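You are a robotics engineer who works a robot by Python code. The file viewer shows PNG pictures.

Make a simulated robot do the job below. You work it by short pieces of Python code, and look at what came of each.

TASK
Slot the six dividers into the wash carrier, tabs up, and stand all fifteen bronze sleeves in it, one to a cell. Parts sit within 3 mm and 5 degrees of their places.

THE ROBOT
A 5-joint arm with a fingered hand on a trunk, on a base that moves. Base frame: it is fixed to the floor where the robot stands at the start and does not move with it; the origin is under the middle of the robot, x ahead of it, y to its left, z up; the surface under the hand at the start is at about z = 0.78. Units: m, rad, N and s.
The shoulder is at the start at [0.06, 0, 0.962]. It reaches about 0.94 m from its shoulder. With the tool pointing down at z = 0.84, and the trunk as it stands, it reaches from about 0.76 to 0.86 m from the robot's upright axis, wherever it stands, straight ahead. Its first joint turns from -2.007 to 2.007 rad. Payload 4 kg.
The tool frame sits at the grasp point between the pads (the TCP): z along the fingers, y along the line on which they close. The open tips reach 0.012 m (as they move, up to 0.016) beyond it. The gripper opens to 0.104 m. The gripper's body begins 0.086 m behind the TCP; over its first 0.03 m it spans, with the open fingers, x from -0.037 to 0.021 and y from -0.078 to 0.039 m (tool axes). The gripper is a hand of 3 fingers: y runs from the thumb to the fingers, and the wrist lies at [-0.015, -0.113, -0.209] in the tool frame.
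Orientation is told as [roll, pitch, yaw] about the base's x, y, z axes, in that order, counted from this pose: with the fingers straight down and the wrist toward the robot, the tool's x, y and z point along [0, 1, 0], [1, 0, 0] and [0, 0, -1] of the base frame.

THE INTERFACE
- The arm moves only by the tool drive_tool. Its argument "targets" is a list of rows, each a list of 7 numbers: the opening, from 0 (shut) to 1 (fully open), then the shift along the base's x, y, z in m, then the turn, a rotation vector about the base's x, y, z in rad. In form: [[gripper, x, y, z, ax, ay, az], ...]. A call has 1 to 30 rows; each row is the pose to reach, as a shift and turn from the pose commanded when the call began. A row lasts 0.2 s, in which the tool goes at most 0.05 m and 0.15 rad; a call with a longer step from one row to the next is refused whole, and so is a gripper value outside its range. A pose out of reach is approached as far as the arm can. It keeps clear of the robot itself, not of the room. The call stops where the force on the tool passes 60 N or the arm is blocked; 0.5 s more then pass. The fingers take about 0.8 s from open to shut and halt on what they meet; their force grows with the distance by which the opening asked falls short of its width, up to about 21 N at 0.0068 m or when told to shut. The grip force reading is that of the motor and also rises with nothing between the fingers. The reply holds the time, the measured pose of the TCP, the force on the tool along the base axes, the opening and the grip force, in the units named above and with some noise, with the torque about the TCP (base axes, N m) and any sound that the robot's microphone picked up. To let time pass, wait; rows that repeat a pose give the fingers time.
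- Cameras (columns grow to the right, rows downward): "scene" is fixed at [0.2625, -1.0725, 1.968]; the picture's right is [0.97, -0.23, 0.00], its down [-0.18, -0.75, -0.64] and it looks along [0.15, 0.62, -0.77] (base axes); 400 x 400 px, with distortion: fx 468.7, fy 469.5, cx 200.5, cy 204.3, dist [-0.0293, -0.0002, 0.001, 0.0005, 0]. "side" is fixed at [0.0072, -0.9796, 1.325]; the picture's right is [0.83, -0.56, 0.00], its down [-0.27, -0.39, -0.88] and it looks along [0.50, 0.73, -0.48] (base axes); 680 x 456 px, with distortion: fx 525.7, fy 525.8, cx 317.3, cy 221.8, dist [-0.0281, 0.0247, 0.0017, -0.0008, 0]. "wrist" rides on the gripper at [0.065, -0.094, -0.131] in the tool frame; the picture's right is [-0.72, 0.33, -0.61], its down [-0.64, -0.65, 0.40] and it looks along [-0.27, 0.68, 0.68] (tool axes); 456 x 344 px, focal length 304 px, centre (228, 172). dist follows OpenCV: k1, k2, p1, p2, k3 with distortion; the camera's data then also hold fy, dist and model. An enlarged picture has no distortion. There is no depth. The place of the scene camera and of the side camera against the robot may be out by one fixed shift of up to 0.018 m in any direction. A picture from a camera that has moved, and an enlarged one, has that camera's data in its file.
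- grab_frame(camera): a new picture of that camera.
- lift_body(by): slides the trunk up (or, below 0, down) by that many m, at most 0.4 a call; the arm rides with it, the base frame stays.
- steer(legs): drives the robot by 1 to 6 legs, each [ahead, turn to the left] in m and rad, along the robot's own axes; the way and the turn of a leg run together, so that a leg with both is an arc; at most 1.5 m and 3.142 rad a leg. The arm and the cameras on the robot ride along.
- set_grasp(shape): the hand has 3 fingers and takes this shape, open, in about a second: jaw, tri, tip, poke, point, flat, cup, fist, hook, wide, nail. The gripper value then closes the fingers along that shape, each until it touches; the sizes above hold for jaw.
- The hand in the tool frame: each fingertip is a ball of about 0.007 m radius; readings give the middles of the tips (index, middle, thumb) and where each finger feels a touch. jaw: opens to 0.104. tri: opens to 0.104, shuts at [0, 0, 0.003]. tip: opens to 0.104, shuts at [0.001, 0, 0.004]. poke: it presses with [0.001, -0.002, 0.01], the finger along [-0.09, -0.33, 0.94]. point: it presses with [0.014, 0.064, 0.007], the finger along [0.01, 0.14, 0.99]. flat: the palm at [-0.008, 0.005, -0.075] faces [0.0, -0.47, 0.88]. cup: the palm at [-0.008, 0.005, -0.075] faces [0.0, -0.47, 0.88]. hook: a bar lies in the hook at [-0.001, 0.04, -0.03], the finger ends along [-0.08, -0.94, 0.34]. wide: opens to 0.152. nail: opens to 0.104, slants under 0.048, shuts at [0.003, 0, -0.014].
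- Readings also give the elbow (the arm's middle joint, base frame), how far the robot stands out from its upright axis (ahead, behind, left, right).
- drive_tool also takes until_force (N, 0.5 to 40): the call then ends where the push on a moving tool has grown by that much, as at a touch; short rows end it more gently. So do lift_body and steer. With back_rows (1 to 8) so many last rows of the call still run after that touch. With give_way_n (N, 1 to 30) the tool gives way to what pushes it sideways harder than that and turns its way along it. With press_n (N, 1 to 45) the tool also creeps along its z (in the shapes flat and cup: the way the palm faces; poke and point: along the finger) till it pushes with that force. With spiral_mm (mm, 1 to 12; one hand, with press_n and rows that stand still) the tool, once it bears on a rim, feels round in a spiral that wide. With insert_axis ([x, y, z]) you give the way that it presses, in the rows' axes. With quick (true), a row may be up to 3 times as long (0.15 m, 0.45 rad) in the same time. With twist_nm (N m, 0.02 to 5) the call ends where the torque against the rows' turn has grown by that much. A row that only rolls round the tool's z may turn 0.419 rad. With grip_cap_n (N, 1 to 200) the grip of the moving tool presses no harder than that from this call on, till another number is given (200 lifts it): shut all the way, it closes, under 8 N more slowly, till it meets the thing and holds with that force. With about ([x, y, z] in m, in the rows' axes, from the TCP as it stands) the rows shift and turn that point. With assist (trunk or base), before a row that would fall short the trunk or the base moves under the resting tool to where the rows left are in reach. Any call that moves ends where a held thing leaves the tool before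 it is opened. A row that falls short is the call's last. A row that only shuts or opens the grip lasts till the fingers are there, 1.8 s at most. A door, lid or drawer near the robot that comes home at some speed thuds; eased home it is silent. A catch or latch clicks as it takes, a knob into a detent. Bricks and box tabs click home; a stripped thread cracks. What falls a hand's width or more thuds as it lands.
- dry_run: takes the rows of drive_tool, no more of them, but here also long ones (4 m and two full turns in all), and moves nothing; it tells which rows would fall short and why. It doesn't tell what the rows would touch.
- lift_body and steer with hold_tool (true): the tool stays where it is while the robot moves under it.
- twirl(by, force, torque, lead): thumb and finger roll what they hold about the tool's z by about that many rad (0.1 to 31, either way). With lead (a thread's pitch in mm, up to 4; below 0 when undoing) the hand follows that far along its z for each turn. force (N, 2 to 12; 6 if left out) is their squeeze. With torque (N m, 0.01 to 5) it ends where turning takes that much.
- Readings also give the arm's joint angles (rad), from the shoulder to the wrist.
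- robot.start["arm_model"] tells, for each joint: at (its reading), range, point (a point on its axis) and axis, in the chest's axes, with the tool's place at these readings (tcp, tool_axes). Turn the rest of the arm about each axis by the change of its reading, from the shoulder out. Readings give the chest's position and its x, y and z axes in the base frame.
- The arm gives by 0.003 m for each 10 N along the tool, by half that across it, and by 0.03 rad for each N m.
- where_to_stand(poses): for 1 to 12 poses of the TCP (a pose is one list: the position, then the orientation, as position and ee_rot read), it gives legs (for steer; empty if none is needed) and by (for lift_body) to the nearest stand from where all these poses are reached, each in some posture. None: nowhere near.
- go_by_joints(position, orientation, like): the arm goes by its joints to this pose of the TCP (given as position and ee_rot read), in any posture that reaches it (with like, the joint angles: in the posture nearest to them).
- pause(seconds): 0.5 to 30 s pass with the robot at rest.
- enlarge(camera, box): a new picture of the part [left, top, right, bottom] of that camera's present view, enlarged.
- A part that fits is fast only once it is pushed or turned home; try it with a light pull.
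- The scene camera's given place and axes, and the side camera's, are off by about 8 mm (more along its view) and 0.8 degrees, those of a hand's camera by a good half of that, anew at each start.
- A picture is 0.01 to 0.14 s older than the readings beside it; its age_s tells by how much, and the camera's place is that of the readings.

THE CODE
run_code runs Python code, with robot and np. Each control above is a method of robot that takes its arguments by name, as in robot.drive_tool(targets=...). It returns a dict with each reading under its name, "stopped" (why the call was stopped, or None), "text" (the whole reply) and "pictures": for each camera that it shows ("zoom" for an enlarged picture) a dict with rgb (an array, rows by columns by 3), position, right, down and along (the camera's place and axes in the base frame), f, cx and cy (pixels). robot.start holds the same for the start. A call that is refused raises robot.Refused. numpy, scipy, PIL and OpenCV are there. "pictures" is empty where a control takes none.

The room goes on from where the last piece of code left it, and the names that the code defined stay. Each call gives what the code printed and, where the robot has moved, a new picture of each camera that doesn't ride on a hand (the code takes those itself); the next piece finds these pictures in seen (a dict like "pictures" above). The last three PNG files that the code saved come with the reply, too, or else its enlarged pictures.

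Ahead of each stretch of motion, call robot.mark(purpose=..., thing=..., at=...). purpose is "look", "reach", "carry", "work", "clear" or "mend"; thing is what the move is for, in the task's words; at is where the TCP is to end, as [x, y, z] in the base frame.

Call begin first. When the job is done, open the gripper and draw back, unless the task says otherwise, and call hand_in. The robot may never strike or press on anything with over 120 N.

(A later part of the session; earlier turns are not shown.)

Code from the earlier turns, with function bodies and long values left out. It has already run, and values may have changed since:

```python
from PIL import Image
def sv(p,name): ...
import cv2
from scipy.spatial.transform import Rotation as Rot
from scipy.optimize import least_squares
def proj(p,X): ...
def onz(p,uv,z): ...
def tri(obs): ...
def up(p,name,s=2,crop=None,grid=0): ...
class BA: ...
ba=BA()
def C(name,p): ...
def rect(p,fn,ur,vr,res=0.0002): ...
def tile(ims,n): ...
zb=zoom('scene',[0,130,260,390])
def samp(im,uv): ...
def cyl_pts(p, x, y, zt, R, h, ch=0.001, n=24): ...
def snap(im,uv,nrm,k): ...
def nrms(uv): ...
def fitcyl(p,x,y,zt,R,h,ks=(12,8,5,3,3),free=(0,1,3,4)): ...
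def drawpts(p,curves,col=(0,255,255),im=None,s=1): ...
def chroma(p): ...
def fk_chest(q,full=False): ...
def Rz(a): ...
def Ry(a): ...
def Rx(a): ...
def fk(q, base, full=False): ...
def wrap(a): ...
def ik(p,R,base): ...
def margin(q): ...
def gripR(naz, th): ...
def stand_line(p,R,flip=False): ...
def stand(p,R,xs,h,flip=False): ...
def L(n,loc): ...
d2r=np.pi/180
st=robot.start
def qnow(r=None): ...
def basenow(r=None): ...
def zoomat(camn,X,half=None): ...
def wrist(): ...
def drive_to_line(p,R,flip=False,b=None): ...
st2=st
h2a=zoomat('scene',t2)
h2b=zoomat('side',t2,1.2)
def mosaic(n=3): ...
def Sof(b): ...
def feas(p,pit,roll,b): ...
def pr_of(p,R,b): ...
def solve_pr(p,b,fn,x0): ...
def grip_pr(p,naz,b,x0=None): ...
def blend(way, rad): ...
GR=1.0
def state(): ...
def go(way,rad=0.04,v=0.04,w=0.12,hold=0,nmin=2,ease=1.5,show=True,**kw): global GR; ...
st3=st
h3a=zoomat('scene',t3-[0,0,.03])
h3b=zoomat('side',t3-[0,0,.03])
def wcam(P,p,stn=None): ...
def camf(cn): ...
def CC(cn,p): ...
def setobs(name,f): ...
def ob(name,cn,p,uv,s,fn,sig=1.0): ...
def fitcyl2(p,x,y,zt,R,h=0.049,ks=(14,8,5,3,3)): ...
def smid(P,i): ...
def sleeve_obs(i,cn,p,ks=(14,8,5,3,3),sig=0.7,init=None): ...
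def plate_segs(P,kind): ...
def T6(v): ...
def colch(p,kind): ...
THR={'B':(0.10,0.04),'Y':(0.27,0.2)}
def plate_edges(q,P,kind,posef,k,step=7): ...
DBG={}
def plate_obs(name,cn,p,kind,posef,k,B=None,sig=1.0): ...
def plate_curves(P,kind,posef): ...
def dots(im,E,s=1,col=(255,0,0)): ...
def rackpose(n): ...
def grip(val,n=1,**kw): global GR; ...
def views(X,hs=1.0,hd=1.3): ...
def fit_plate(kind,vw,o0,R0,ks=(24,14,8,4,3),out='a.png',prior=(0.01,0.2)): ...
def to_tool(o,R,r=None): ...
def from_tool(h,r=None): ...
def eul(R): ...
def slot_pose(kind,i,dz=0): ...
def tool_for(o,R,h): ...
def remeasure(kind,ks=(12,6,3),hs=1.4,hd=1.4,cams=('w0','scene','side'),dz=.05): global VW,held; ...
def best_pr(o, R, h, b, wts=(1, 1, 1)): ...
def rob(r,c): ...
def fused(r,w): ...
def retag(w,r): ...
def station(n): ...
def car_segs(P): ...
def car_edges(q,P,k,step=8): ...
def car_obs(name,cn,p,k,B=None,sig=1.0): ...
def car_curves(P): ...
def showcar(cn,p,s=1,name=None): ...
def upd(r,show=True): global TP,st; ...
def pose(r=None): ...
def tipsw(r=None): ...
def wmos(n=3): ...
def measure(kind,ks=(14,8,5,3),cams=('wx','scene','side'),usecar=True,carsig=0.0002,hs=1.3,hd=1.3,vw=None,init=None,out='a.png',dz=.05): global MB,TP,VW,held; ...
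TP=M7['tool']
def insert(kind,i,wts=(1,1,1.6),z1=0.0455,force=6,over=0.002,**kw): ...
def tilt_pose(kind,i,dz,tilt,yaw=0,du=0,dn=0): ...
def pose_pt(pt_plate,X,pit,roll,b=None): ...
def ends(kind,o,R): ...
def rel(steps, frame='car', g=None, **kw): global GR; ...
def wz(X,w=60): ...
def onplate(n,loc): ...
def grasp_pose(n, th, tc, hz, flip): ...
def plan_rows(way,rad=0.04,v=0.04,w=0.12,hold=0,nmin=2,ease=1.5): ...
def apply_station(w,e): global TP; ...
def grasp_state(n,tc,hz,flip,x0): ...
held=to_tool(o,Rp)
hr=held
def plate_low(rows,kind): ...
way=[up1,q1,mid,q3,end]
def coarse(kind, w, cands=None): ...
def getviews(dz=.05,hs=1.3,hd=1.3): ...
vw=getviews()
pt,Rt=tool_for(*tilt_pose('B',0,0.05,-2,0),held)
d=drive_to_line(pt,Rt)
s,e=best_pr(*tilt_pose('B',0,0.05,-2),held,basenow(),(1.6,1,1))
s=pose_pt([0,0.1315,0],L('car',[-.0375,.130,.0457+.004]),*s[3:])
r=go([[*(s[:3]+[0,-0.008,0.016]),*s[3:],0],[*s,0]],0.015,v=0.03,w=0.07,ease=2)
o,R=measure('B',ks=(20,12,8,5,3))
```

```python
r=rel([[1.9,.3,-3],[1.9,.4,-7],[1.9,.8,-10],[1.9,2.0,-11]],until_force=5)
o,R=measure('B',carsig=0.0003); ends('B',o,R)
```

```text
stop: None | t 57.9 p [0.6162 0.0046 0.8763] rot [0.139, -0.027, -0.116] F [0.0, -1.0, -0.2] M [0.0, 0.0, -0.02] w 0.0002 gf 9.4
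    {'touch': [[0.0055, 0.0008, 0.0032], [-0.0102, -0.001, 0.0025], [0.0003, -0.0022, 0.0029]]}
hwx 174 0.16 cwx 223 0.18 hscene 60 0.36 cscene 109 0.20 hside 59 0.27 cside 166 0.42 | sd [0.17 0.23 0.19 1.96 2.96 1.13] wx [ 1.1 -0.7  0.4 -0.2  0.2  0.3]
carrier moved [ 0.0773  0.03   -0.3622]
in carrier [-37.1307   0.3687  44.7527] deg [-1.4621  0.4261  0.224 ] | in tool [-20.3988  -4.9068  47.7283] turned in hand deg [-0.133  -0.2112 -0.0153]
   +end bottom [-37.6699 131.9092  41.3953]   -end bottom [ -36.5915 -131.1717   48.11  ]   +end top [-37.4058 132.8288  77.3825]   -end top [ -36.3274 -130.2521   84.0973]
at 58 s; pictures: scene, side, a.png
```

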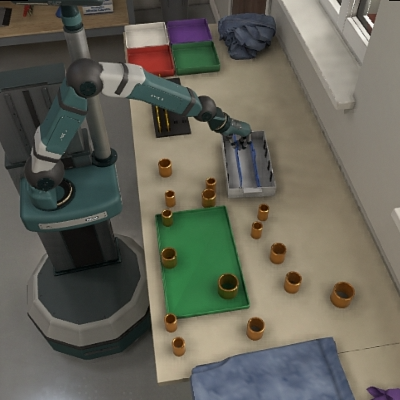

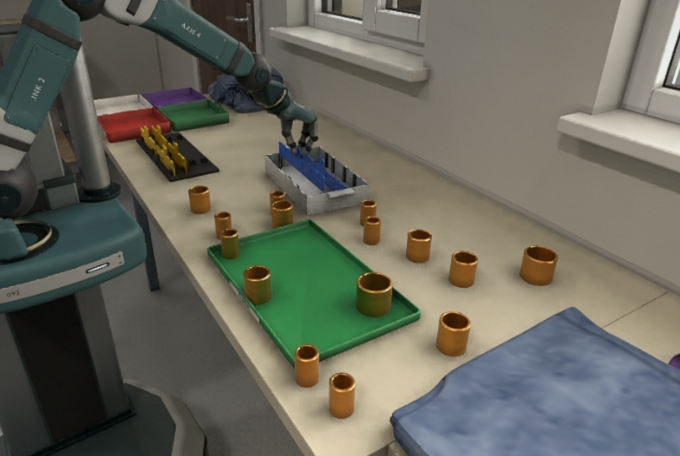

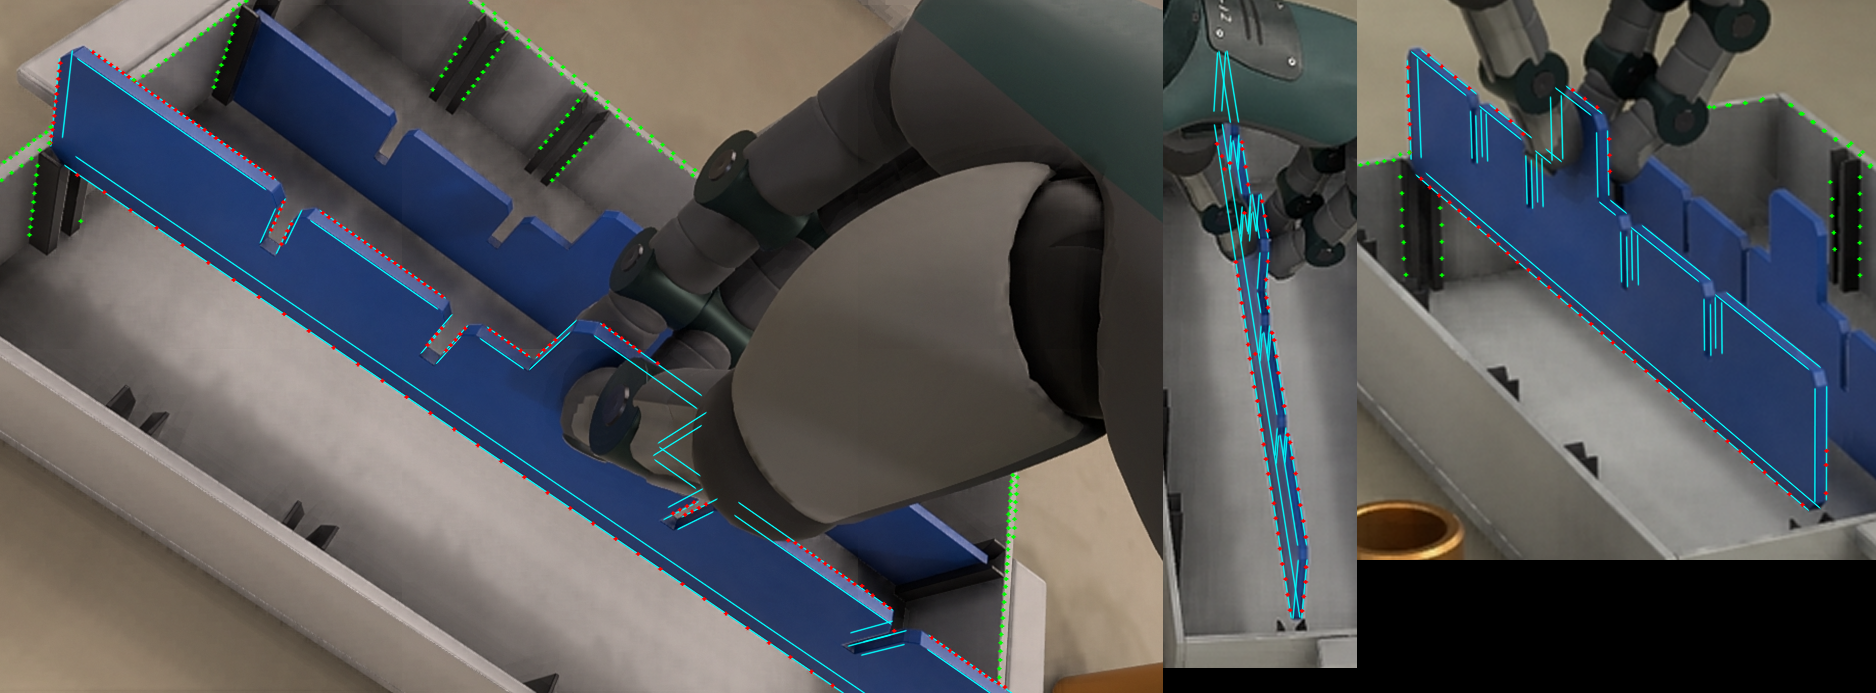

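```python
r=rel([[-.3,0,-3],[-.4,0,-7],[-.4,-.2,-12],[-.5,-.4,-17],[-.5,-.6,-22],[-.6,-.8,-27],[-.6,-1.0,-32],[-.7,-1.3,-36],[-.7,-1.5,-39],[-.7,-1.6,-40.5]],until_force=6)
o,R=measure('B',carsig=0.0003,dz=.03); ends('B',o,R); stB=st; VWB=dict(VW); TPB=TP
up(zoomat('side',pose()[0]+[0,0,.04],1.2),'b.png',2); up(zoomat('scene',pose()[0]+[0,0,.04]),'c.png',2)
```

```text
stop: None | t 60.3 p [0.616  0.0043 0.8375] rot [0.136, -0.027, -0.116] F [-0.5, -1.6, 4.5] M [0.05, 0.03, 0.03] w 0.0003 gf 10.3
    {'touch': [[0.0062, -0.0002, 0.0028], [-0.0099, -0.001, 0.0034], [0.0002, -0.0027, 0.0028]]}
hwx 169 0.16 cwx 232 0.19 hscene 54 0.62 cscene 111 0.19 hside 64 0.41 cside 165 0.45 | sd [0.18 0.25 0.22 3.18 3.07 2.03] wx [ 0.4 -1.   0.4  0.1 -0.2 -0.9]
carrier moved [-0.0754  0.0525 -0.0052]
in carrier [-37.5067   0.4368   5.5158] deg [-0.4668  0.1674 -0.3349] | in tool [-19.5346  -4.6856  48.2611] turned in hand deg [ 1.0649 -0.1577 -0.4906]
   +end bottom [-36.7407 132.0146   4.4438]   -end bottom [ -38.2726 -131.141     6.5879]   +end top [-36.6338 132.3073  40.4424]   -end top [ -38.1657 -130.8483   42.5866]
at 60 s; pictures: scene, side, a.png, b.png, c.png
```

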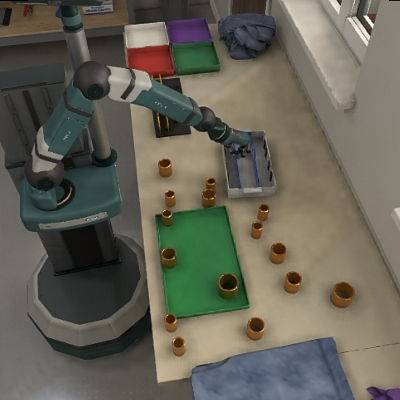

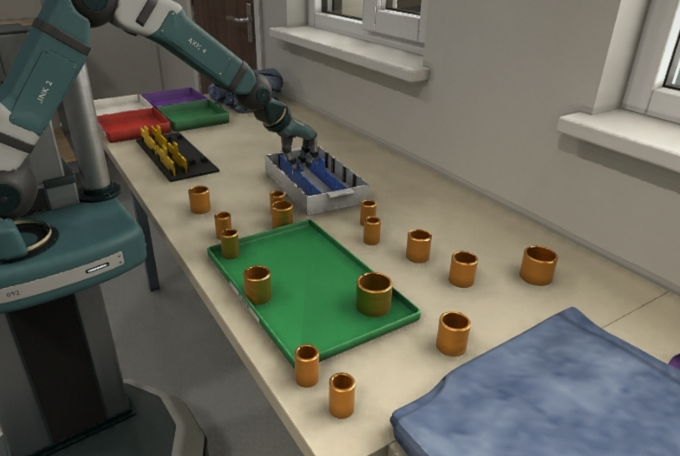

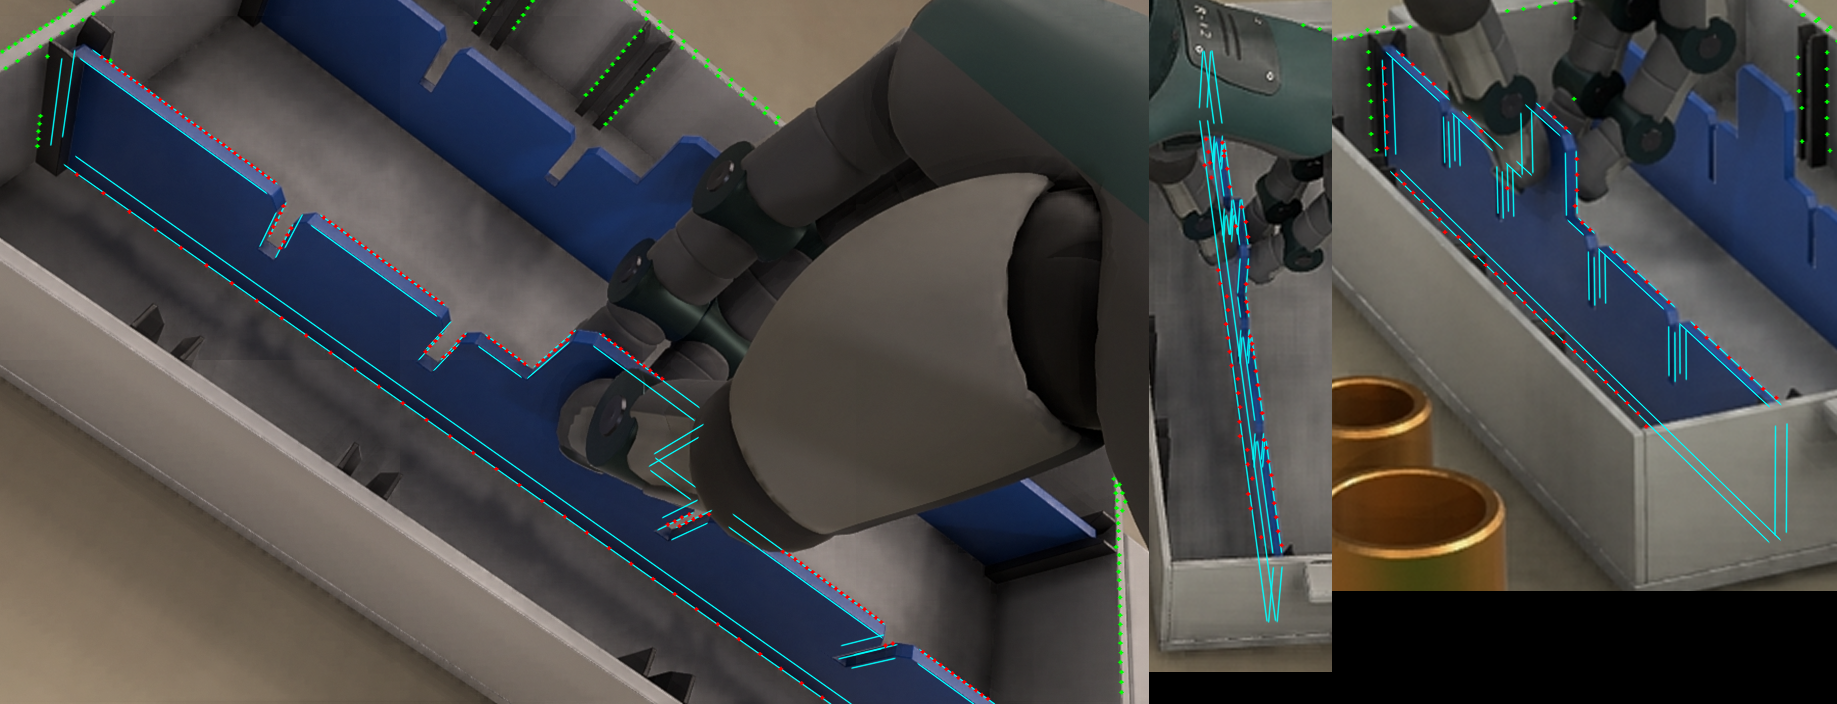

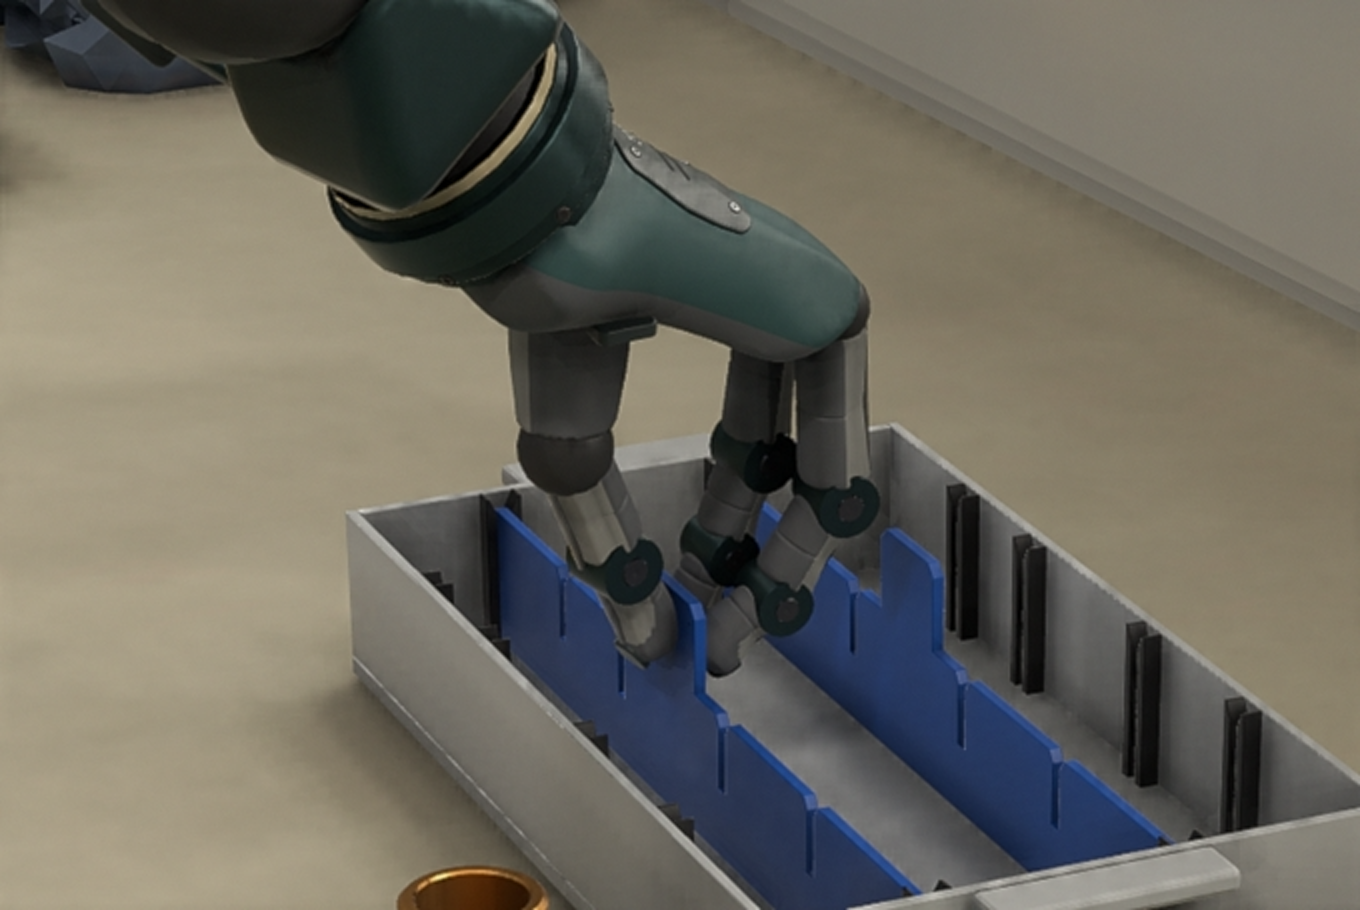

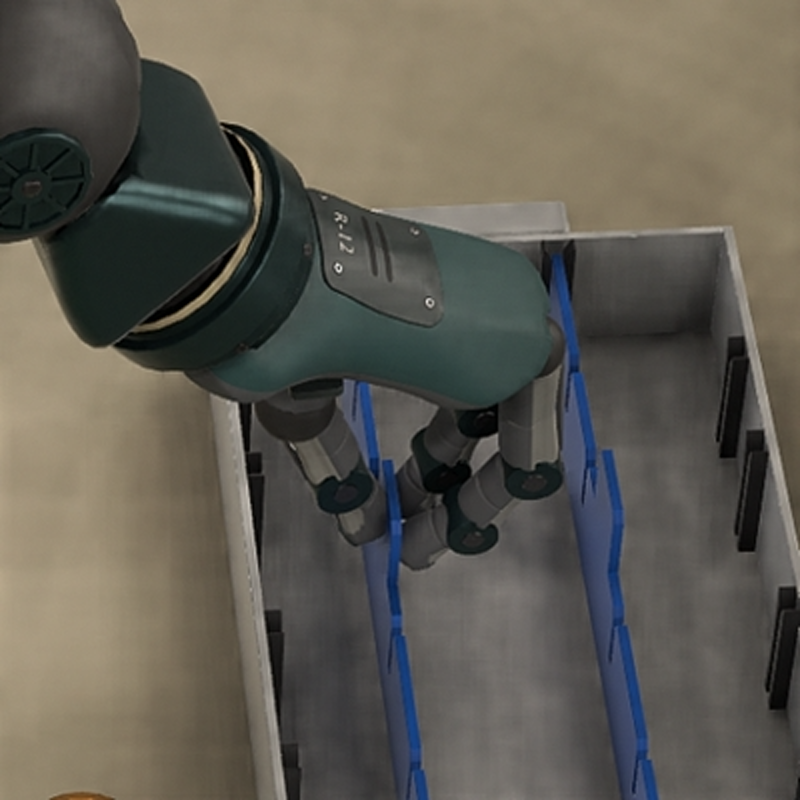

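```python
hb=zoomat('side',pose()[0]+[0,0,.04],1.2); hc=zoomat('scene',pose()[0]+[0,0,.04]); p,Rt=pose()
J={'mDIP':((787,610),(473,538)),'mPIP':((850,508),(537,483)),'tIP':((636,573),(346,496)),'tMCP':((565,458),(297,412)),'mMCP':((838,312),(535,338)),'iDIP':((738,558),(447,473)),'iPIP':((770,465),(480,418))}
for k,(a,b) in J.items():
    X,e=tri([(C('side',hb),np.array(a)/2),(C('scene',hc),np.array(b)/2)]); print(k,Rt.T@(X-p)*1000,round(e[0]*1000,1))
print(st['fingertips'])
# open hand, from the pictures after the first drive
p,Rt=pose(st2)
J2={'mDIP':((1451-600,432),(497,476)),'mPIP':((1430-600,274),(484,384)),'tIP':((924-600,313),(173,205)),'tMCP':((978-600,135),(208,112)),'mMCP':((1290-600,30),(408,185))}
for k,(a,b) in J2.items():
    X,e=tri([(C('side',h2b),np.array(a)/2),(C('scene',h2a),np.array(b)/2)]); print('open',k,Rt.T@(X-p)*1000,round(e[0]*1000,1))
p,Rt=pose(st3)
J3={'mDIP':((805,298),(488,321)),'mPIP':((850,177),(531,246)),'tIP':((547,269),(303,287)),'tMCP':((468,125),(257,187))}
for k,(a,b) in J3.items():
    X,e=tri([(C('side',h3b),np.array(a)/2),(C('scene',h3a),np.array(b)/2)]); print('20mm',k,Rt.T@(X-p)*1000,round(e[0]*1000,1))
```

```text
mDIP [-18.0672  18.0312  -6.6622] 0.2
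mPIP [-19.0547  33.9345 -30.9751] 0.3
tIP [ -8.7355 -17.099  -19.7802] 0.1
tMCP [  0.3495 -30.8083 -48.4858] 0.7
mMCP [ -6.4273  33.7733 -77.0782] 1.3
iDIP [  0.8138  13.6981 -12.1127] 0.7
iPIP [  1.0351  21.7291 -35.405 ] 0.6
[[0.0062, 0.0051, 0.0032], [-0.0105, 0.0032, 0.0033], [0.0001, -0.0092, 0.0038]]
open mDIP [-17.7255  63.9884 -12.5793] 0.3
open mPIP [-17.9932  62.1314 -41.3624] 0.2
open tIP [ -7.7975 -51.6057 -19.6941] 0.4
open tMCP [ -3.3983 -39.0136 -53.4639] 1.1
open mMCP [-10.3511  33.7175 -80.0439] 0.2
20mm mDIP [-18.502   31.1941  -5.1965] 0.2
20mm mPIP [-19.0557  44.8854 -31.2914] 0.1
20mm tIP [ -8.7269 -24.4872 -17.3481] 0.2
20mm tMCP [ -1.8899 -36.0164 -49.7852] 0.1
at 60 s; pictures: 417_zoom.png, 418_zoom.png
```

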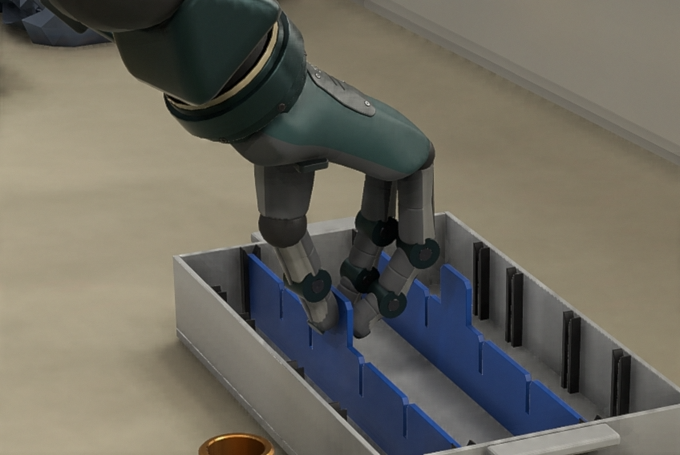

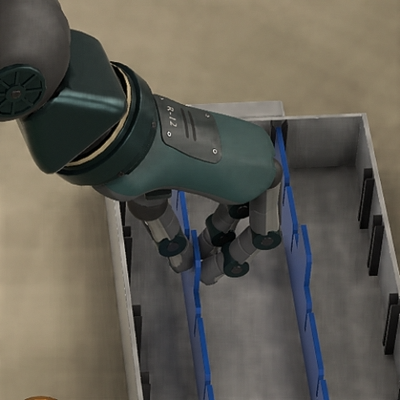

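```python
def hand_spheres(w):
    # w: opening in mm; returns centres (m), radii, labels
    I=lambda a,b,c:np.array([np.interp(w,[0,20,104],[a[k],b[k],c[k]]) for k in range(3)])
    mid=[I((-10.7,5.5,3.5),(-11,17.5,3.5),(-11,59,3.5)),I((-10.7,18,-6.7),(-11,31,-5.2),(-11,64,-12.6)),I((-11,34,-31),(-11,45,-31),(-11,62,-41.4)),np.array([-10,28,-76])]
    ind=[I((6,5.5,3.8),(6,17.5,4),(6,58,3)),I((8,15,-11),(8,27,-10),(8,57,-14)),I((9.5,23,-36),(9.5,34,-36),(9.5,51,-42)),np.array([12,25,-79])]
    th=[I((0,-8,3.3),(0,-18.4,3.5),(0,-59.5,2.2)),I((0,-17,-19.8),(0,-24.5,-17.5),(0,-51.6,-19.7)),I((0,-31,-48.5),(0,-36,-50),(0,-39,-53.5)),np.array([0,-35,-85])]
    Cc=[];Rr=[];Lb=[]
    for nm,ch,rs in(('middle',mid,[7.3,8.8,9.5,11]),('index',ind,[7.3,8.8,9.5,11]),('thumb',th,[8,9.5,12,16])):
        for i in range(3):
            for t in np.linspace(0,1,7): Cc.append(ch[i]*(1-t)+ch[i+1]*t); Rr.append(rs[i]*(1-t)+rs[i+1]*t); Lb.append(nm+str(i))
    for x in(-18,4):
        for y,z in((20,-90),(0,-98),(-25,-105),(-50,-115)): Cc.append([x,y,z]); Rr.append(20); Lb.append('palm')
    Cc+=[[65,-94,-131],[72,-108,-145],[35,-85,-142],[-15,-70,-152],[-15,-113,-209]]; Rr+=[22,25,15,45,55]; Lb+=['cam','cam','cam','flange','wrist']
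    return np.array(Cc,float)/1000,np.array(Rr)/1000,Lb
def car_boxes(rows=(),blue=True):
    P=ba.v; a,b,H=0.0775,0.1345,0.0457; Bx=[]
    for s in(-1,1): Bx+=[('wall',[s*(a-.00125),0,H/2],[.00125,b,H/2]),('wall',[0,s*(b-.00125),H/2],[a,.00125,H/2]),('handle',[0,s*(b+.008),H-.003],[.03,.008,.003])]
    for s in(-1,1):
        for y in P['gy']: Bx.append(('guide',[s*(a-.005),y,H/2],[.0025,.00475,H/2]))
        for x in P['gx']: Bx.append(('guide',[x,s*(b-.005),H/2],[.00475,.0025,H/2]))
    for x in P['gx']: Bx+=[('blue',[x,0,.023],[.0015,.1315,.018]),('bluetab',[x,.012,.034],[.0015,.015,.029])]
    for i in rows: Bx+=[('yellow',[0,P['gy'][i],.023],[.0745,.0015,.018]),('yeltab%d'%i,[-.006,P['gy'][i],.034],[.015,.0015,.029])]
    return [(n,L('car',c),Rz(P['car'][2]),np.array(h)) for n,c,h in Bx]
def rack_boxes(names):
    out=[]
    for n in names:
        o,R=rackpose(n)(ba.v); out+=[(n,o+R@[0,0,.018],R,np.array([.0015,.0745,.018])),(n+'tab',o+R@[0,-.006,.029],R,np.array([.0015,.015,.029]))]
    return out
def clear(p,R,w,boxes,cyls=(),detail=False):
    Cc,Rr,Lb=hand_spheres(w); X=Cc@R.T+p; best=(9,'',''); res={}
    for n,c,Rb,h in boxes:
        l=np.abs((X-c)@Rb)-h; d=np.linalg.norm(np.maximum(l,0),axis=1)+np.minimum(l.max(1),0)-Rr; j=d.argmin(); res[n]=min(res.get(n,9),d[j])
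        if d[j]<best[0]: best=(d[j],n,Lb[j])
    for n,c,r,zt in cyls:
        l=np.c_[np.linalg.norm(X[:,:2]-c,axis=1)-r,X[:,2]-zt]; d=np.linalg.norm(np.maximum(l,0),axis=1)+np.minimum(l.max(1),0)-Rr; j=d.argmin(); res[n]=d[j]
        if d[j]<best[0]: best=(d[j],n,Lb[j])
    return res if detail else (round(best[0]*1000,1),best[1],best[2])
def yheld(th,sgn,tc,hz):
    # plate in the tool frame: tool y = sgn * plate X
    R=gripR(0 if sgn>0 else np.pi,th*d2r); p=np.array([0,tc,hz])-R@[-0.0025,0,0.0036]; return (-R.T@p,R.T)
for row,done,th,sgn in((1,(),50,1),(1,(),44,1),(0,(1,),50,1),(2,(1,),-38,-1),(2,(1,),-44,-1),(3,(0,1,2),-38,-1),(1,(),-42,-1),(0,(),-42,-1),(1,(0,),-42,-1)):
    for tc,hz in((-.006,.047),(-.003,.047)):
        h=yheld(th,sgn,tc,hz); p,R=tool_for(*slot_pose('Y',row),h); tp=(np.array([[.006,0,.004],[-.011,0,.0035],[0,0,.003]])-h[0])@h[1]
        print('row',row,th,tc,hz,'psi %.0f'%(stand_line(p,R)[1]/d2r),clear(p,R,0,car_boxes(done)),clear(p,R,12,car_boxes(done)),np.round(tp[:,1:]*1000).tolist())
```

```text
row 1 50 -0.006 0.047 psi -54 (np.float64(3.4), 'bluetab', 'thumb1') (np.float64(3.2), 'bluetab', 'thumb1') [[-0.0, 53.0], [-12.0, 41.0], [-5.0, 49.0]]
row 1 50 -0.003 0.047 psi -54 (np.float64(5.0), 'bluetab', 'thumb1') (np.float64(5.0), 'bluetab', 'thumb1') [[3.0, 53.0], [-9.0, 41.0], [-2.0, 49.0]]
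row 1 44 -0.006 0.047 psi -57 (np.float64(6.6), 'bluetab', 'thumb1') (np.float64(6.5), 'bluetab', 'thumb1') [[0.0, 53.0], [-12.0, 41.0], [-5.0, 49.0]]
row 1 44 -0.003 0.047 psi -57 (np.float64(8.4), 'bluetab', 'thumb1') (np.float64(8.4), 'bluetab', 'thumb1') [[3.0, 53.0], [-9.0, 41.0], [-2.0, 49.0]]
row 0 50 -0.006 0.047 psi -54 (np.float64(10.6), 'blue', 'middle1') (np.float64(10.4), 'blue', 'middle1') [[-0.0, 53.0], [-12.0, 41.0], [-5.0, 49.0]]
row 0 50 -0.003 0.047 psi -54 (np.float64(12.3), 'blue', 'middle1') (np.float64(12.2), 'blue', 'middle1') [[3.0, 53.0], [-9.0, 41.0], [-2.0, 49.0]]
row 2 -38 -0.006 0.047 psi 41 (np.float64(4.5), 'bluetab', 'thumb1') (np.float64(4.5), 'bluetab', 'thumb1') [[-12.0, 41.0], [1.0, 52.0], [-8.0, 46.0]]
row 2 -38 -0.003 0.047 psi 41 (np.float64(6.9), 'bluetab', 'thumb1') (np.float64(6.8), 'bluetab', 'thumb1') [[-9.0, 41.0], [4.0, 52.0], [-5.0, 46.0]]
row 2 -44 -0.006 0.047 psi 38 (np.float64(1.6), 'bluetab', 'thumb1') (np.float64(1.7), 'bluetab', 'thumb1') [[-12.0, 41.0], [0.0, 53.0], [-8.0, 46.0]]
row 2 -44 -0.003 0.047 psi 38 (np.float64(3.5), 'bluetab', 'thumb1') (np.float64(3.4), 'bluetab', 'thumb1') [[-9.0, 41.0], [3.0, 53.0], [-5.0, 46.0]]
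row 3 -38 -0.006 0.047 psi 41 (np.float64(11.2), 'yeltab2', 'thumb1') (np.float64(7.1), 'yeltab2', 'thumb1') [[-12.0, 41.0], [1.0, 52.0], [-8.0, 46.0]]
row 3 -38 -0.003 0.047 psi 41 (np.float64(10.8), 'yeltab2', 'thumb1') (np.float64(6.7), 'yeltab2', 'thumb1') [[-9.0, 41.0], [4.0, 52.0], [-5.0, 46.0]]
row 1 -42 -0.006 0.047 psi 39 (np.float64(-5.3), 'bluetab', 'index1') (np.float64(-5.2), 'bluetab', 'index1') [[-12.0, 41.0], [0.0, 53.0], [-8.0, 46.0]]
row 1 -42 -0.003 0.047 psi 39 (np.float64(-3.5), 'bluetab', 'index1') (np.float64(-3.5), 'bluetab', 'index1') [[-9.0, 41.0], [3.0, 53.0], [-5.0, 46.0]]
row 0 -42 -0.006 0.047 psi 39 (np.float64(10.6), 'blue', 'index0') (np.float64(10.5), 'blue', 'index0') [[-12.0, 41.0], [0.0, 53.0], [-8.0, 46.0]]
row 0 -42 -0.003 0.047 psi 39 (np.float64(12.6), 'blue', 'index0') (np.float64(12.6), 'blue', 'index0') [[-9.0, 41.0], [3.0, 53.0], [-5.0, 46.0]]
row 1 -42 -0.006 0.047 psi 39 (np.float64(-5.3), 'bluetab', 'index1') (np.float64(-5.2), 'bluetab', 'index1') [[-12.0, 41.0], [0.0, 53.0], [-8.0, 46.0]]
row 1 -42 -0.003 0.047 psi 39 (np.float64(-3.5), 'bluetab', 'index1') (np.float64(-3.5), 'bluetab', 'index1') [[-9.0, 41.0], [3.0, 53.0], [-5.0, 46.0]]
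at 60 s; pictures: none, as the robot has not moved
```

```python
print('column foot',onz(C('scene',zb),np.array([[157,565],[255,545],[245,372]])/2,0.26))
for n,th,others in(('Y4',51.5,['Y1','Y2','Y3']),('Y2',-40.5,['Y1','Y3']),('Y1',51.5,['Y3']),('Y3',-40.5,[])):
    g,R=grasp_pose(n,th,-0.003,0.047,False); print(n,'psi %.0f'%(stand_line(g,R)[1]/d2r),clear(g,R,16,rack_boxes(others)) if others else '',clear(g,R,16,[('table',np.array([.6,0,.40]),np.eye(3),np.array([.4,1,.43]))]))
def roll_legs(b,legs,n=12):
    x,y,h=b[:3]; out=[(x,y,h)]
    for a,t in legs:
        for _ in range(n): x+=a/n*np.cos(h+t/n/2); y+=a/n*np.sin(h+t/n/2); h+=t/n; out.append((x,y,h))
    return np.array(out)
def base_clear(path):
    col=np.array([[-.03,.10],[-.03,-.10],[-.22,.10],[-.22,-.10]]); m=9
    for x,y,h in path:
        X=col@Rz(h)[:2,:2].T+[x,y]; m=min(m,(0.277+0.06*X[:,1]-X[:,0]).min())
    lg=min(np.hypot(path[:,0]-a,path[:,1]-c).min() for a,c in((.335,-.63),(.435,.91),(.30,-.68)))
    return round(m,3),round(lg,3)
def off_line(bb,p,R,flip=False):
    W,psi=stand_line(p,R,flip); return (W-Sof([*bb,0])[:2])@np.array([-np.sin(psi),np.cos(psi)])
def arc_to(p,R,h_end,b=None):
    b=basenow() if b is None else b; t=wrap(h_end-b[2]); a=least_squares(lambda a:off_line(roll_legs(b,[[a[0],t]])[-1],p,R),[0.]).x[0]; return [[float(a),float(t)]]
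def s_to(bt,b=None,frac=0.4):
    b=basenow() if b is None else b; d=np.array(bt[:2])-b[:2]; Lg=np.linalg.norm(d)*np.sign(d@[np.cos(b[2]),np.sin(b[2])]); T=wrap(bt[2]-b[2])
    mk=lambda v:[[v[0]*frac,v[1]],[v[0]*(1-frac),T-v[1]]]
    v=least_squares(lambda v:roll_legs(b,mk(v))[-1,:2]-bt[:2],[Lg,0]).x; return [[float(a),float(t)] for a,t in mk(v)]
gY,RY=grasp_pose('Y4',51.5,-0.003,0.047,False); legs=arc_to(gY,RY,-62*d2r); pth=roll_legs(basenow(),legs); print(legs,pth[-1],base_clear(pth),ik(gY,RY,[*pth[-1],1.062]))
h=yheld(51.5,1,-.003,.047); pt,Rt=tool_for(*tilt_pose('Y',1,0.0,-2.5),h); bt=stand(pt,Rt,0.18,-80*d2r); lg=s_to(bt,np.r_[pth[-1],1.062],0.3); p2=roll_legs(pth[-1],lg); print(stand_line(pt,Rt)[1]/d2r,bt,lg,base_clear(p2),ik(pt,Rt,[*bt,1.062]),clear(pt,Rt,0,car_boxes()))
```

```text
column foot [[-0.162  -0.1399  0.26  ]
 [-0.0358 -0.1397  0.26  ]
 [-0.0332  0.1365  0.26  ]]
Y4 psi 43 (np.float64(1.3), 'Y3tab', 'thumb0') (np.float64(-8.6), 'table', 'middle0')
Y2 psi -44 (np.float64(2.0), 'Y1tab', 'thumb0') (np.float64(-7.9), 'table', 'index0')
Y1 psi 43 (np.float64(86.2), 'Y3', 'index0') (np.float64(-8.6), 'table', 'middle0')
Y3 psi -44  (np.float64(-7.9), 'table', 'index0')
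[[-0.06766724996926543, 0.4699906303952779]] [-0.0148  0.0718 -1.0821] (np.float64(0.178), np.float64(0.719)) (array([-1.8242,  0.7458,  2.0972, -0.7518,  1.1243]), np.float64(-6.451833081204753e-11), np.True_)
-54.36165105648598 [ 0.1696  0.6056 -1.3963] [[-0.18057737986994743, -1.4204075819068764], [-0.421347219696544, 1.1062483165478976]] (np.float64(-0.015), np.float64(0.404)) (array([-0.4475,  0.9637,  1.5326, -0.374 ,  1.0888]), np.float64(-7.227696154009994e-17), np.True_) (np.float64(7.0), 'bluetab', 'thumb1')
at 60 s; pictures: none, as the robot has not moved
```

```python
def base_clear(path):
    col=np.array([[-.03,.145],[-.03,-.145],[-.17,.145],[-.17,-.145]]); m=9
    for x,y,h in path:
        X=col@Rz(h)[:2,:2].T+[x,y]; m=min(m,(0.277+0.06*X[:,1]-X[:,0]).min())
    lg=min(np.hypot(path[:,0]-a,path[:,1]-c).min() for a,c in((.335,-.63),(.435,.91),(.30,-.68)))
    return round(m,3),round(lg,3)
robot.mark(purpose='clear',thing='second blue divider',at=[float(x) for x in pose()[0]+[0,0,.1]])
r=rel([[0,0,.3],[0,0,.6],[0,0,1]],g=0.105); print(r['fingertips'])
if r['grip_force']<2 and 'touch' not in r:
    r=upd(robot.lift_body(by=0.10))
    gY,RY=grasp_pose('Y4',51.5,-0.003,0.047,False); legs=arc_to(gY,RY,-62*d2r)
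    robot.mark(purpose='reach',thing='first yellow divider',at=[float(x) for x in gY])
    r=upd(robot.steer(legs=legs)); print(basenow(),off_line(basenow()[:3],gY,RY))
    s,R=grasp_state('Y4',-0.003,0.047,False,pr_of(gY,RY,basenow())); print(s,np.arccos(-R[2,2])/d2r)
    pre=s[:3]+[0,0,0.055]
    r=go([[*(pre+[0,0,0.035]),*s[3:],.105],[*pre,*s[3:],.105]],0.03)
    M9=wmos(); sv(M9,'a.png'); up(zoomat('side',pose()[0],2),'b.png',2); up(zoomat('scene',L('car',[0,0,0]),1.2),'c.png',2)
```

```text
stop: None | t 62.8 p [0.6158 0.0042 0.8365] rot [0.138, -0.028, -0.117] F [-0.3, 0.3, 0.4] M [0.01, 0.02, -0.02] w 0.0107 gf 0.0
[[0.0057, 0.0119, 0.0042], [-0.0115, 0.0124, 0.0041], [0.0003, -0.0129, 0.0028]]
stop: None | t 64.5 p [0.6156 0.0037 0.9363] rot [0.138, -0.028, -0.117] F [-0.1, 0.1, 0.0] M [0.0, 0.0, 0.0] w 0.0111 gf 0.1
stop: None | t 66.2 p [0.5324 0.349  0.9367] rot [0.136, -0.026, 0.356] F [-0.1, 0.3, -0.4] M [-0.02, 0.04, -0.02] w 0.0111 gf 0.1
[-0.0151  0.0719 -1.0795  1.0614] -0.00021445666352135195
[0.4305 0.4533 0.8394 2.0918 1.1236] 51.44954999436229
stop: None | t 68.5 p [0.4381 0.444  0.9192] rot [0.839, -0.025, -0.046] F [0.8, -0.9, 0.0] M [-0.01, 0.0, 0.04] w 0.0111 gf 0.1
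    {'out of reach, approached as far as the arm can': "row 9 (row 9: the arm would meet the robot's body; short by 0.016 m and 0.052 rad)"}
    rows 10 margin 0.13 err mm [ 7.5555 -9.3418 24.7956] pitch/roll err [ 0.0243 -0.0676] chest z 1.0623
at 68 s; pictures: scene, side, a.png, b.png, c.png
```

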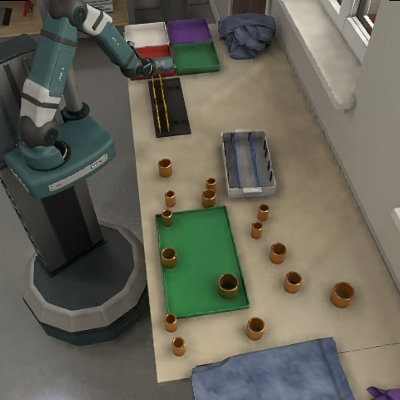

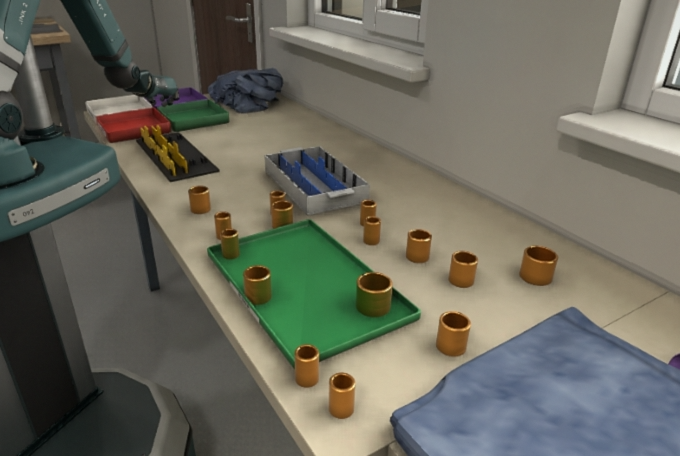

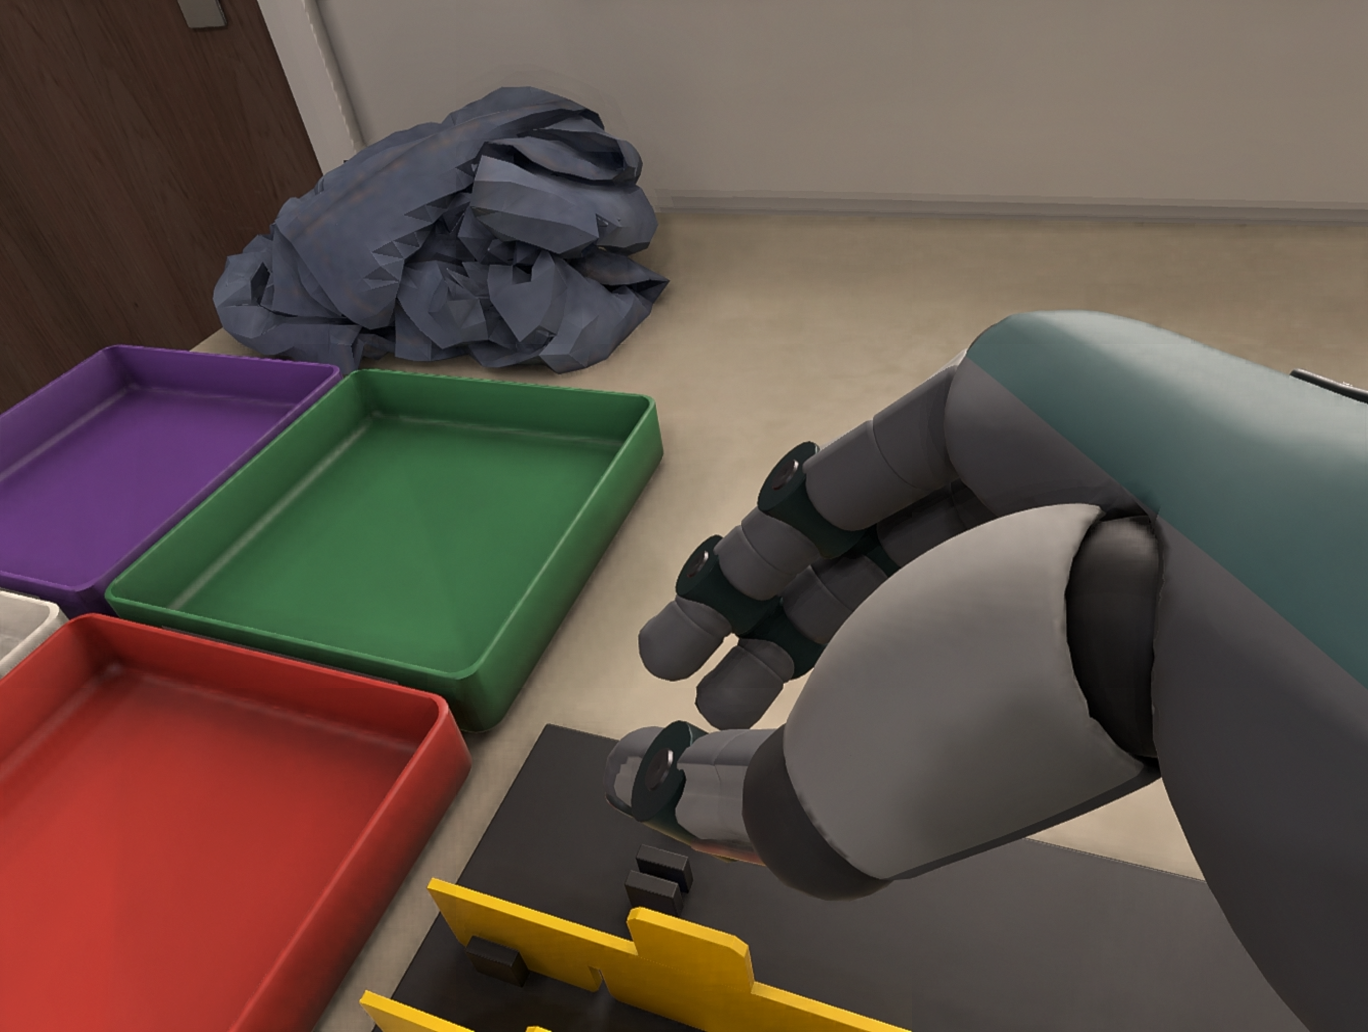

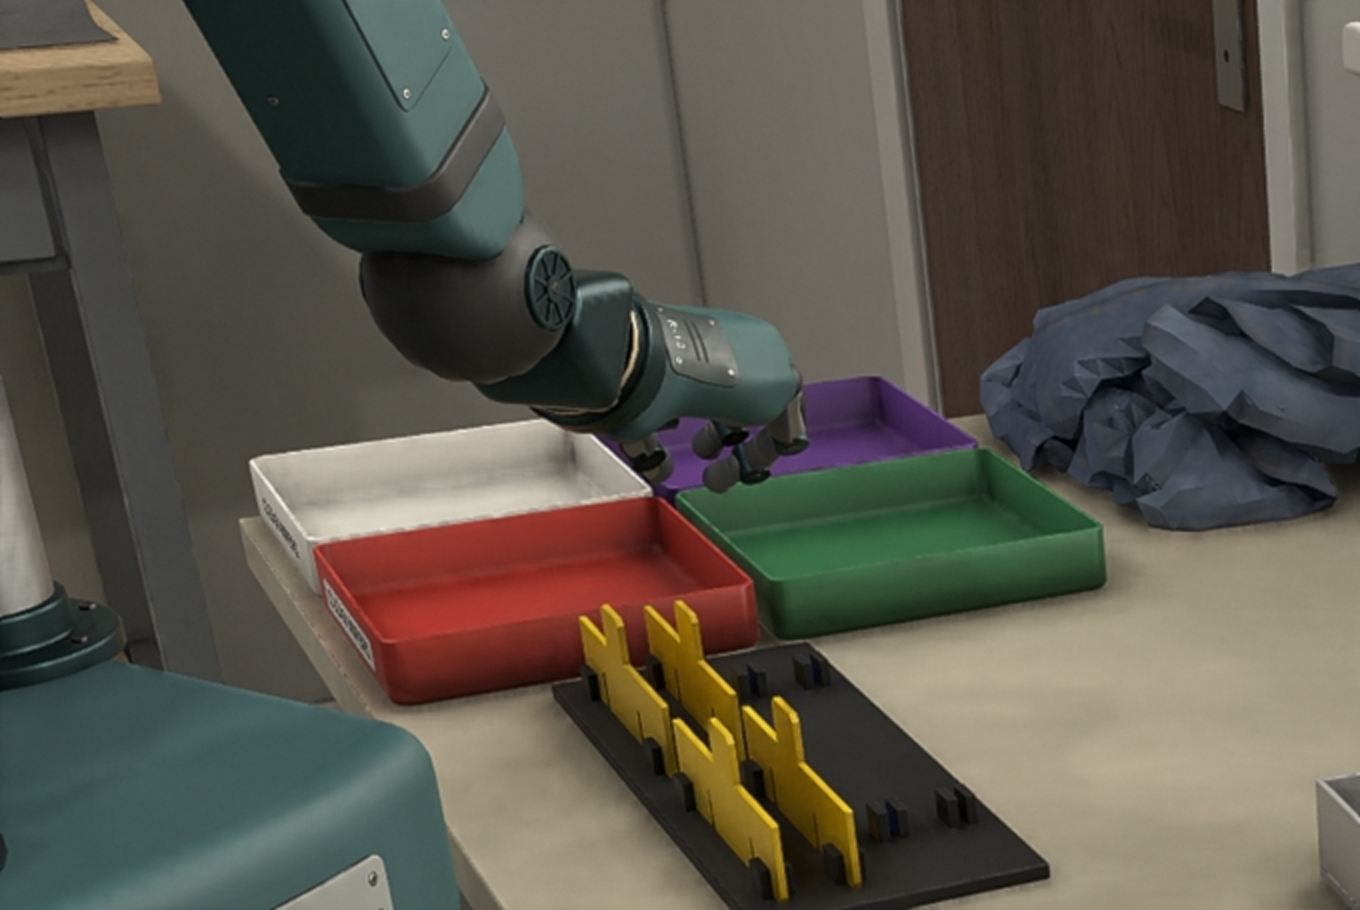

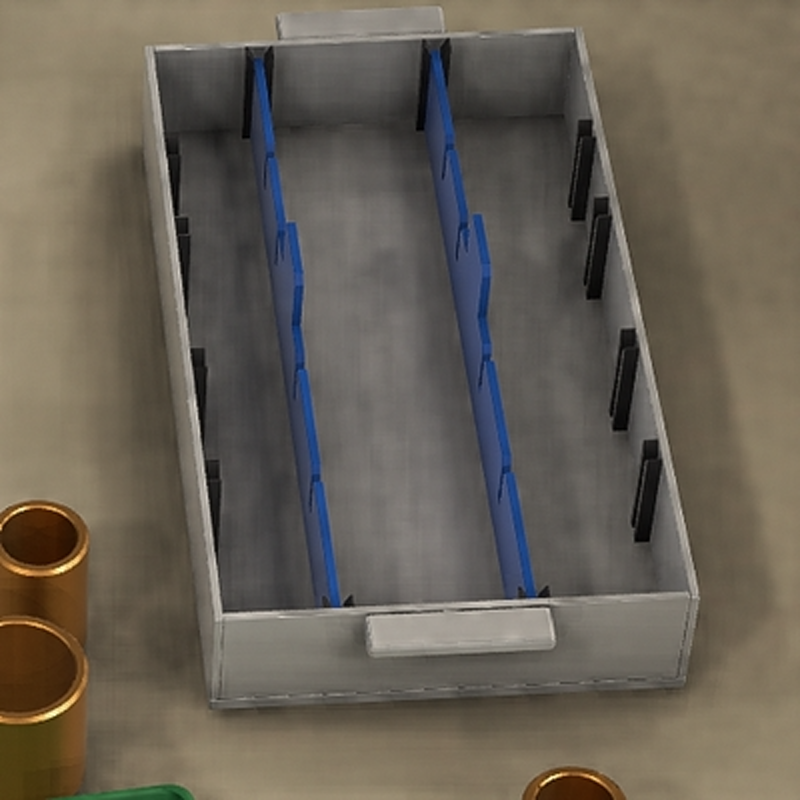

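```python
print(qnow())
def go(way,rad=0.04,v=0.04,w=0.12,hold=0,nmin=2,ease=1.5,show=True,**kw):
    global GR
    rows,mg=plan_rows(way,rad,v,w,hold,nmin,ease)
    assert mg>0.0,('joint margin',mg); assert len(rows)<=30,len(rows)
    t=robot.dry_run(targets=rows)['text']; assert t.startswith('every'),t
    r=upd(robot.drive_tool(targets=rows,**kw),show); GR=rows[-1][0]
    if show: print('    rows',len(rows),'margin %.2f'%mg,'err mm',(pose()[0]-np.array(way[-1][:3]))*1000,'pitch/roll err',state()[3:5]-np.array(way[-1][3:5]),'chest z',basenow()[3])
    return r
legs=arc_to(gY,RY,-52*d2r); print(legs)
r=upd(robot.steer(legs=legs,hold_tool=True)); print(basenow(),off_line(basenow()[:3],gY,RY),qnow())
s,R=grasp_state('Y4',-0.003,0.047,False,pr_of(gY,RY,basenow())); print(s,np.arccos(-R[2,2])/d2r)
pre=s[:3]+[0,0,0.04]
r=go([[*pre,*s[3:],.105]],v=0.03,nmin=3)
def locate(names,w=None):
    w=w or wmos(); B=BA(); B.add('wx',np.zeros(6),[.0008]*3+[.001]*3)
    for k in (12,6,3):
        for n in names: plate_obs(n,'wx',w,n[0],rackpose(n),k,B)
        B.solve(show=False)
    print('station',B.v['wx']*1000,[(n,len(f(B.v)),round(float(np.sqrt(np.mean(f(B.v)**2))),2)) for n,f in B.obs]); apply_station(w,B.v['wx'])
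    im=drawpts(wcam({**ba.v,**B.v},w,'wx'),sum([plate_curves(ba.v,n[0],rackpose(n)) for n in names],[]))
    for n in names: dots(im,DBG[n])
    Image.fromarray(im).save('a.png')
locate(['Y4','Y3'])
```

```text
[-1.803  0.515  2.128 -0.527  1.056]
[[-0.002320659499247958, 0.1725618906590367]]
stop: None | t 71.1 p [0.4378 0.4446 0.9193] rot [0.843, -0.02, -0.049] F [0.3, -0.8, 0.2] M [-0.01, 0.02, -0.02] w 0.0111 gf 0.1
[-0.0167  0.0721 -0.9073  1.0617] 0.00024851686377541437 [-1.63   0.496  2.164 -0.543  1.063]
[0.4305 0.4533 0.8394 2.0904 1.1252] 51.55953876609917
stop: None | t 72.1 p [0.4309 0.4536 0.8797] rot [0.897, -0.003, -0.06] F [-1.4, -0.2, 0.3] M [-0.01, 0.0, 0.0] w 0.0111 gf 0.0
    rows 3 margin 0.30 err mm [0.3714 0.2553 0.3321] pitch/roll err [-0.0015 -0.0038] chest z 1.0617
station [ 0.666  -0.2528  1.1884 -0.0628  0.2433  0.8759] [('Y4', 135, 0.16), ('Y3', 71, 0.22)]
at 72 s; pictures: scene, side, a.png
```

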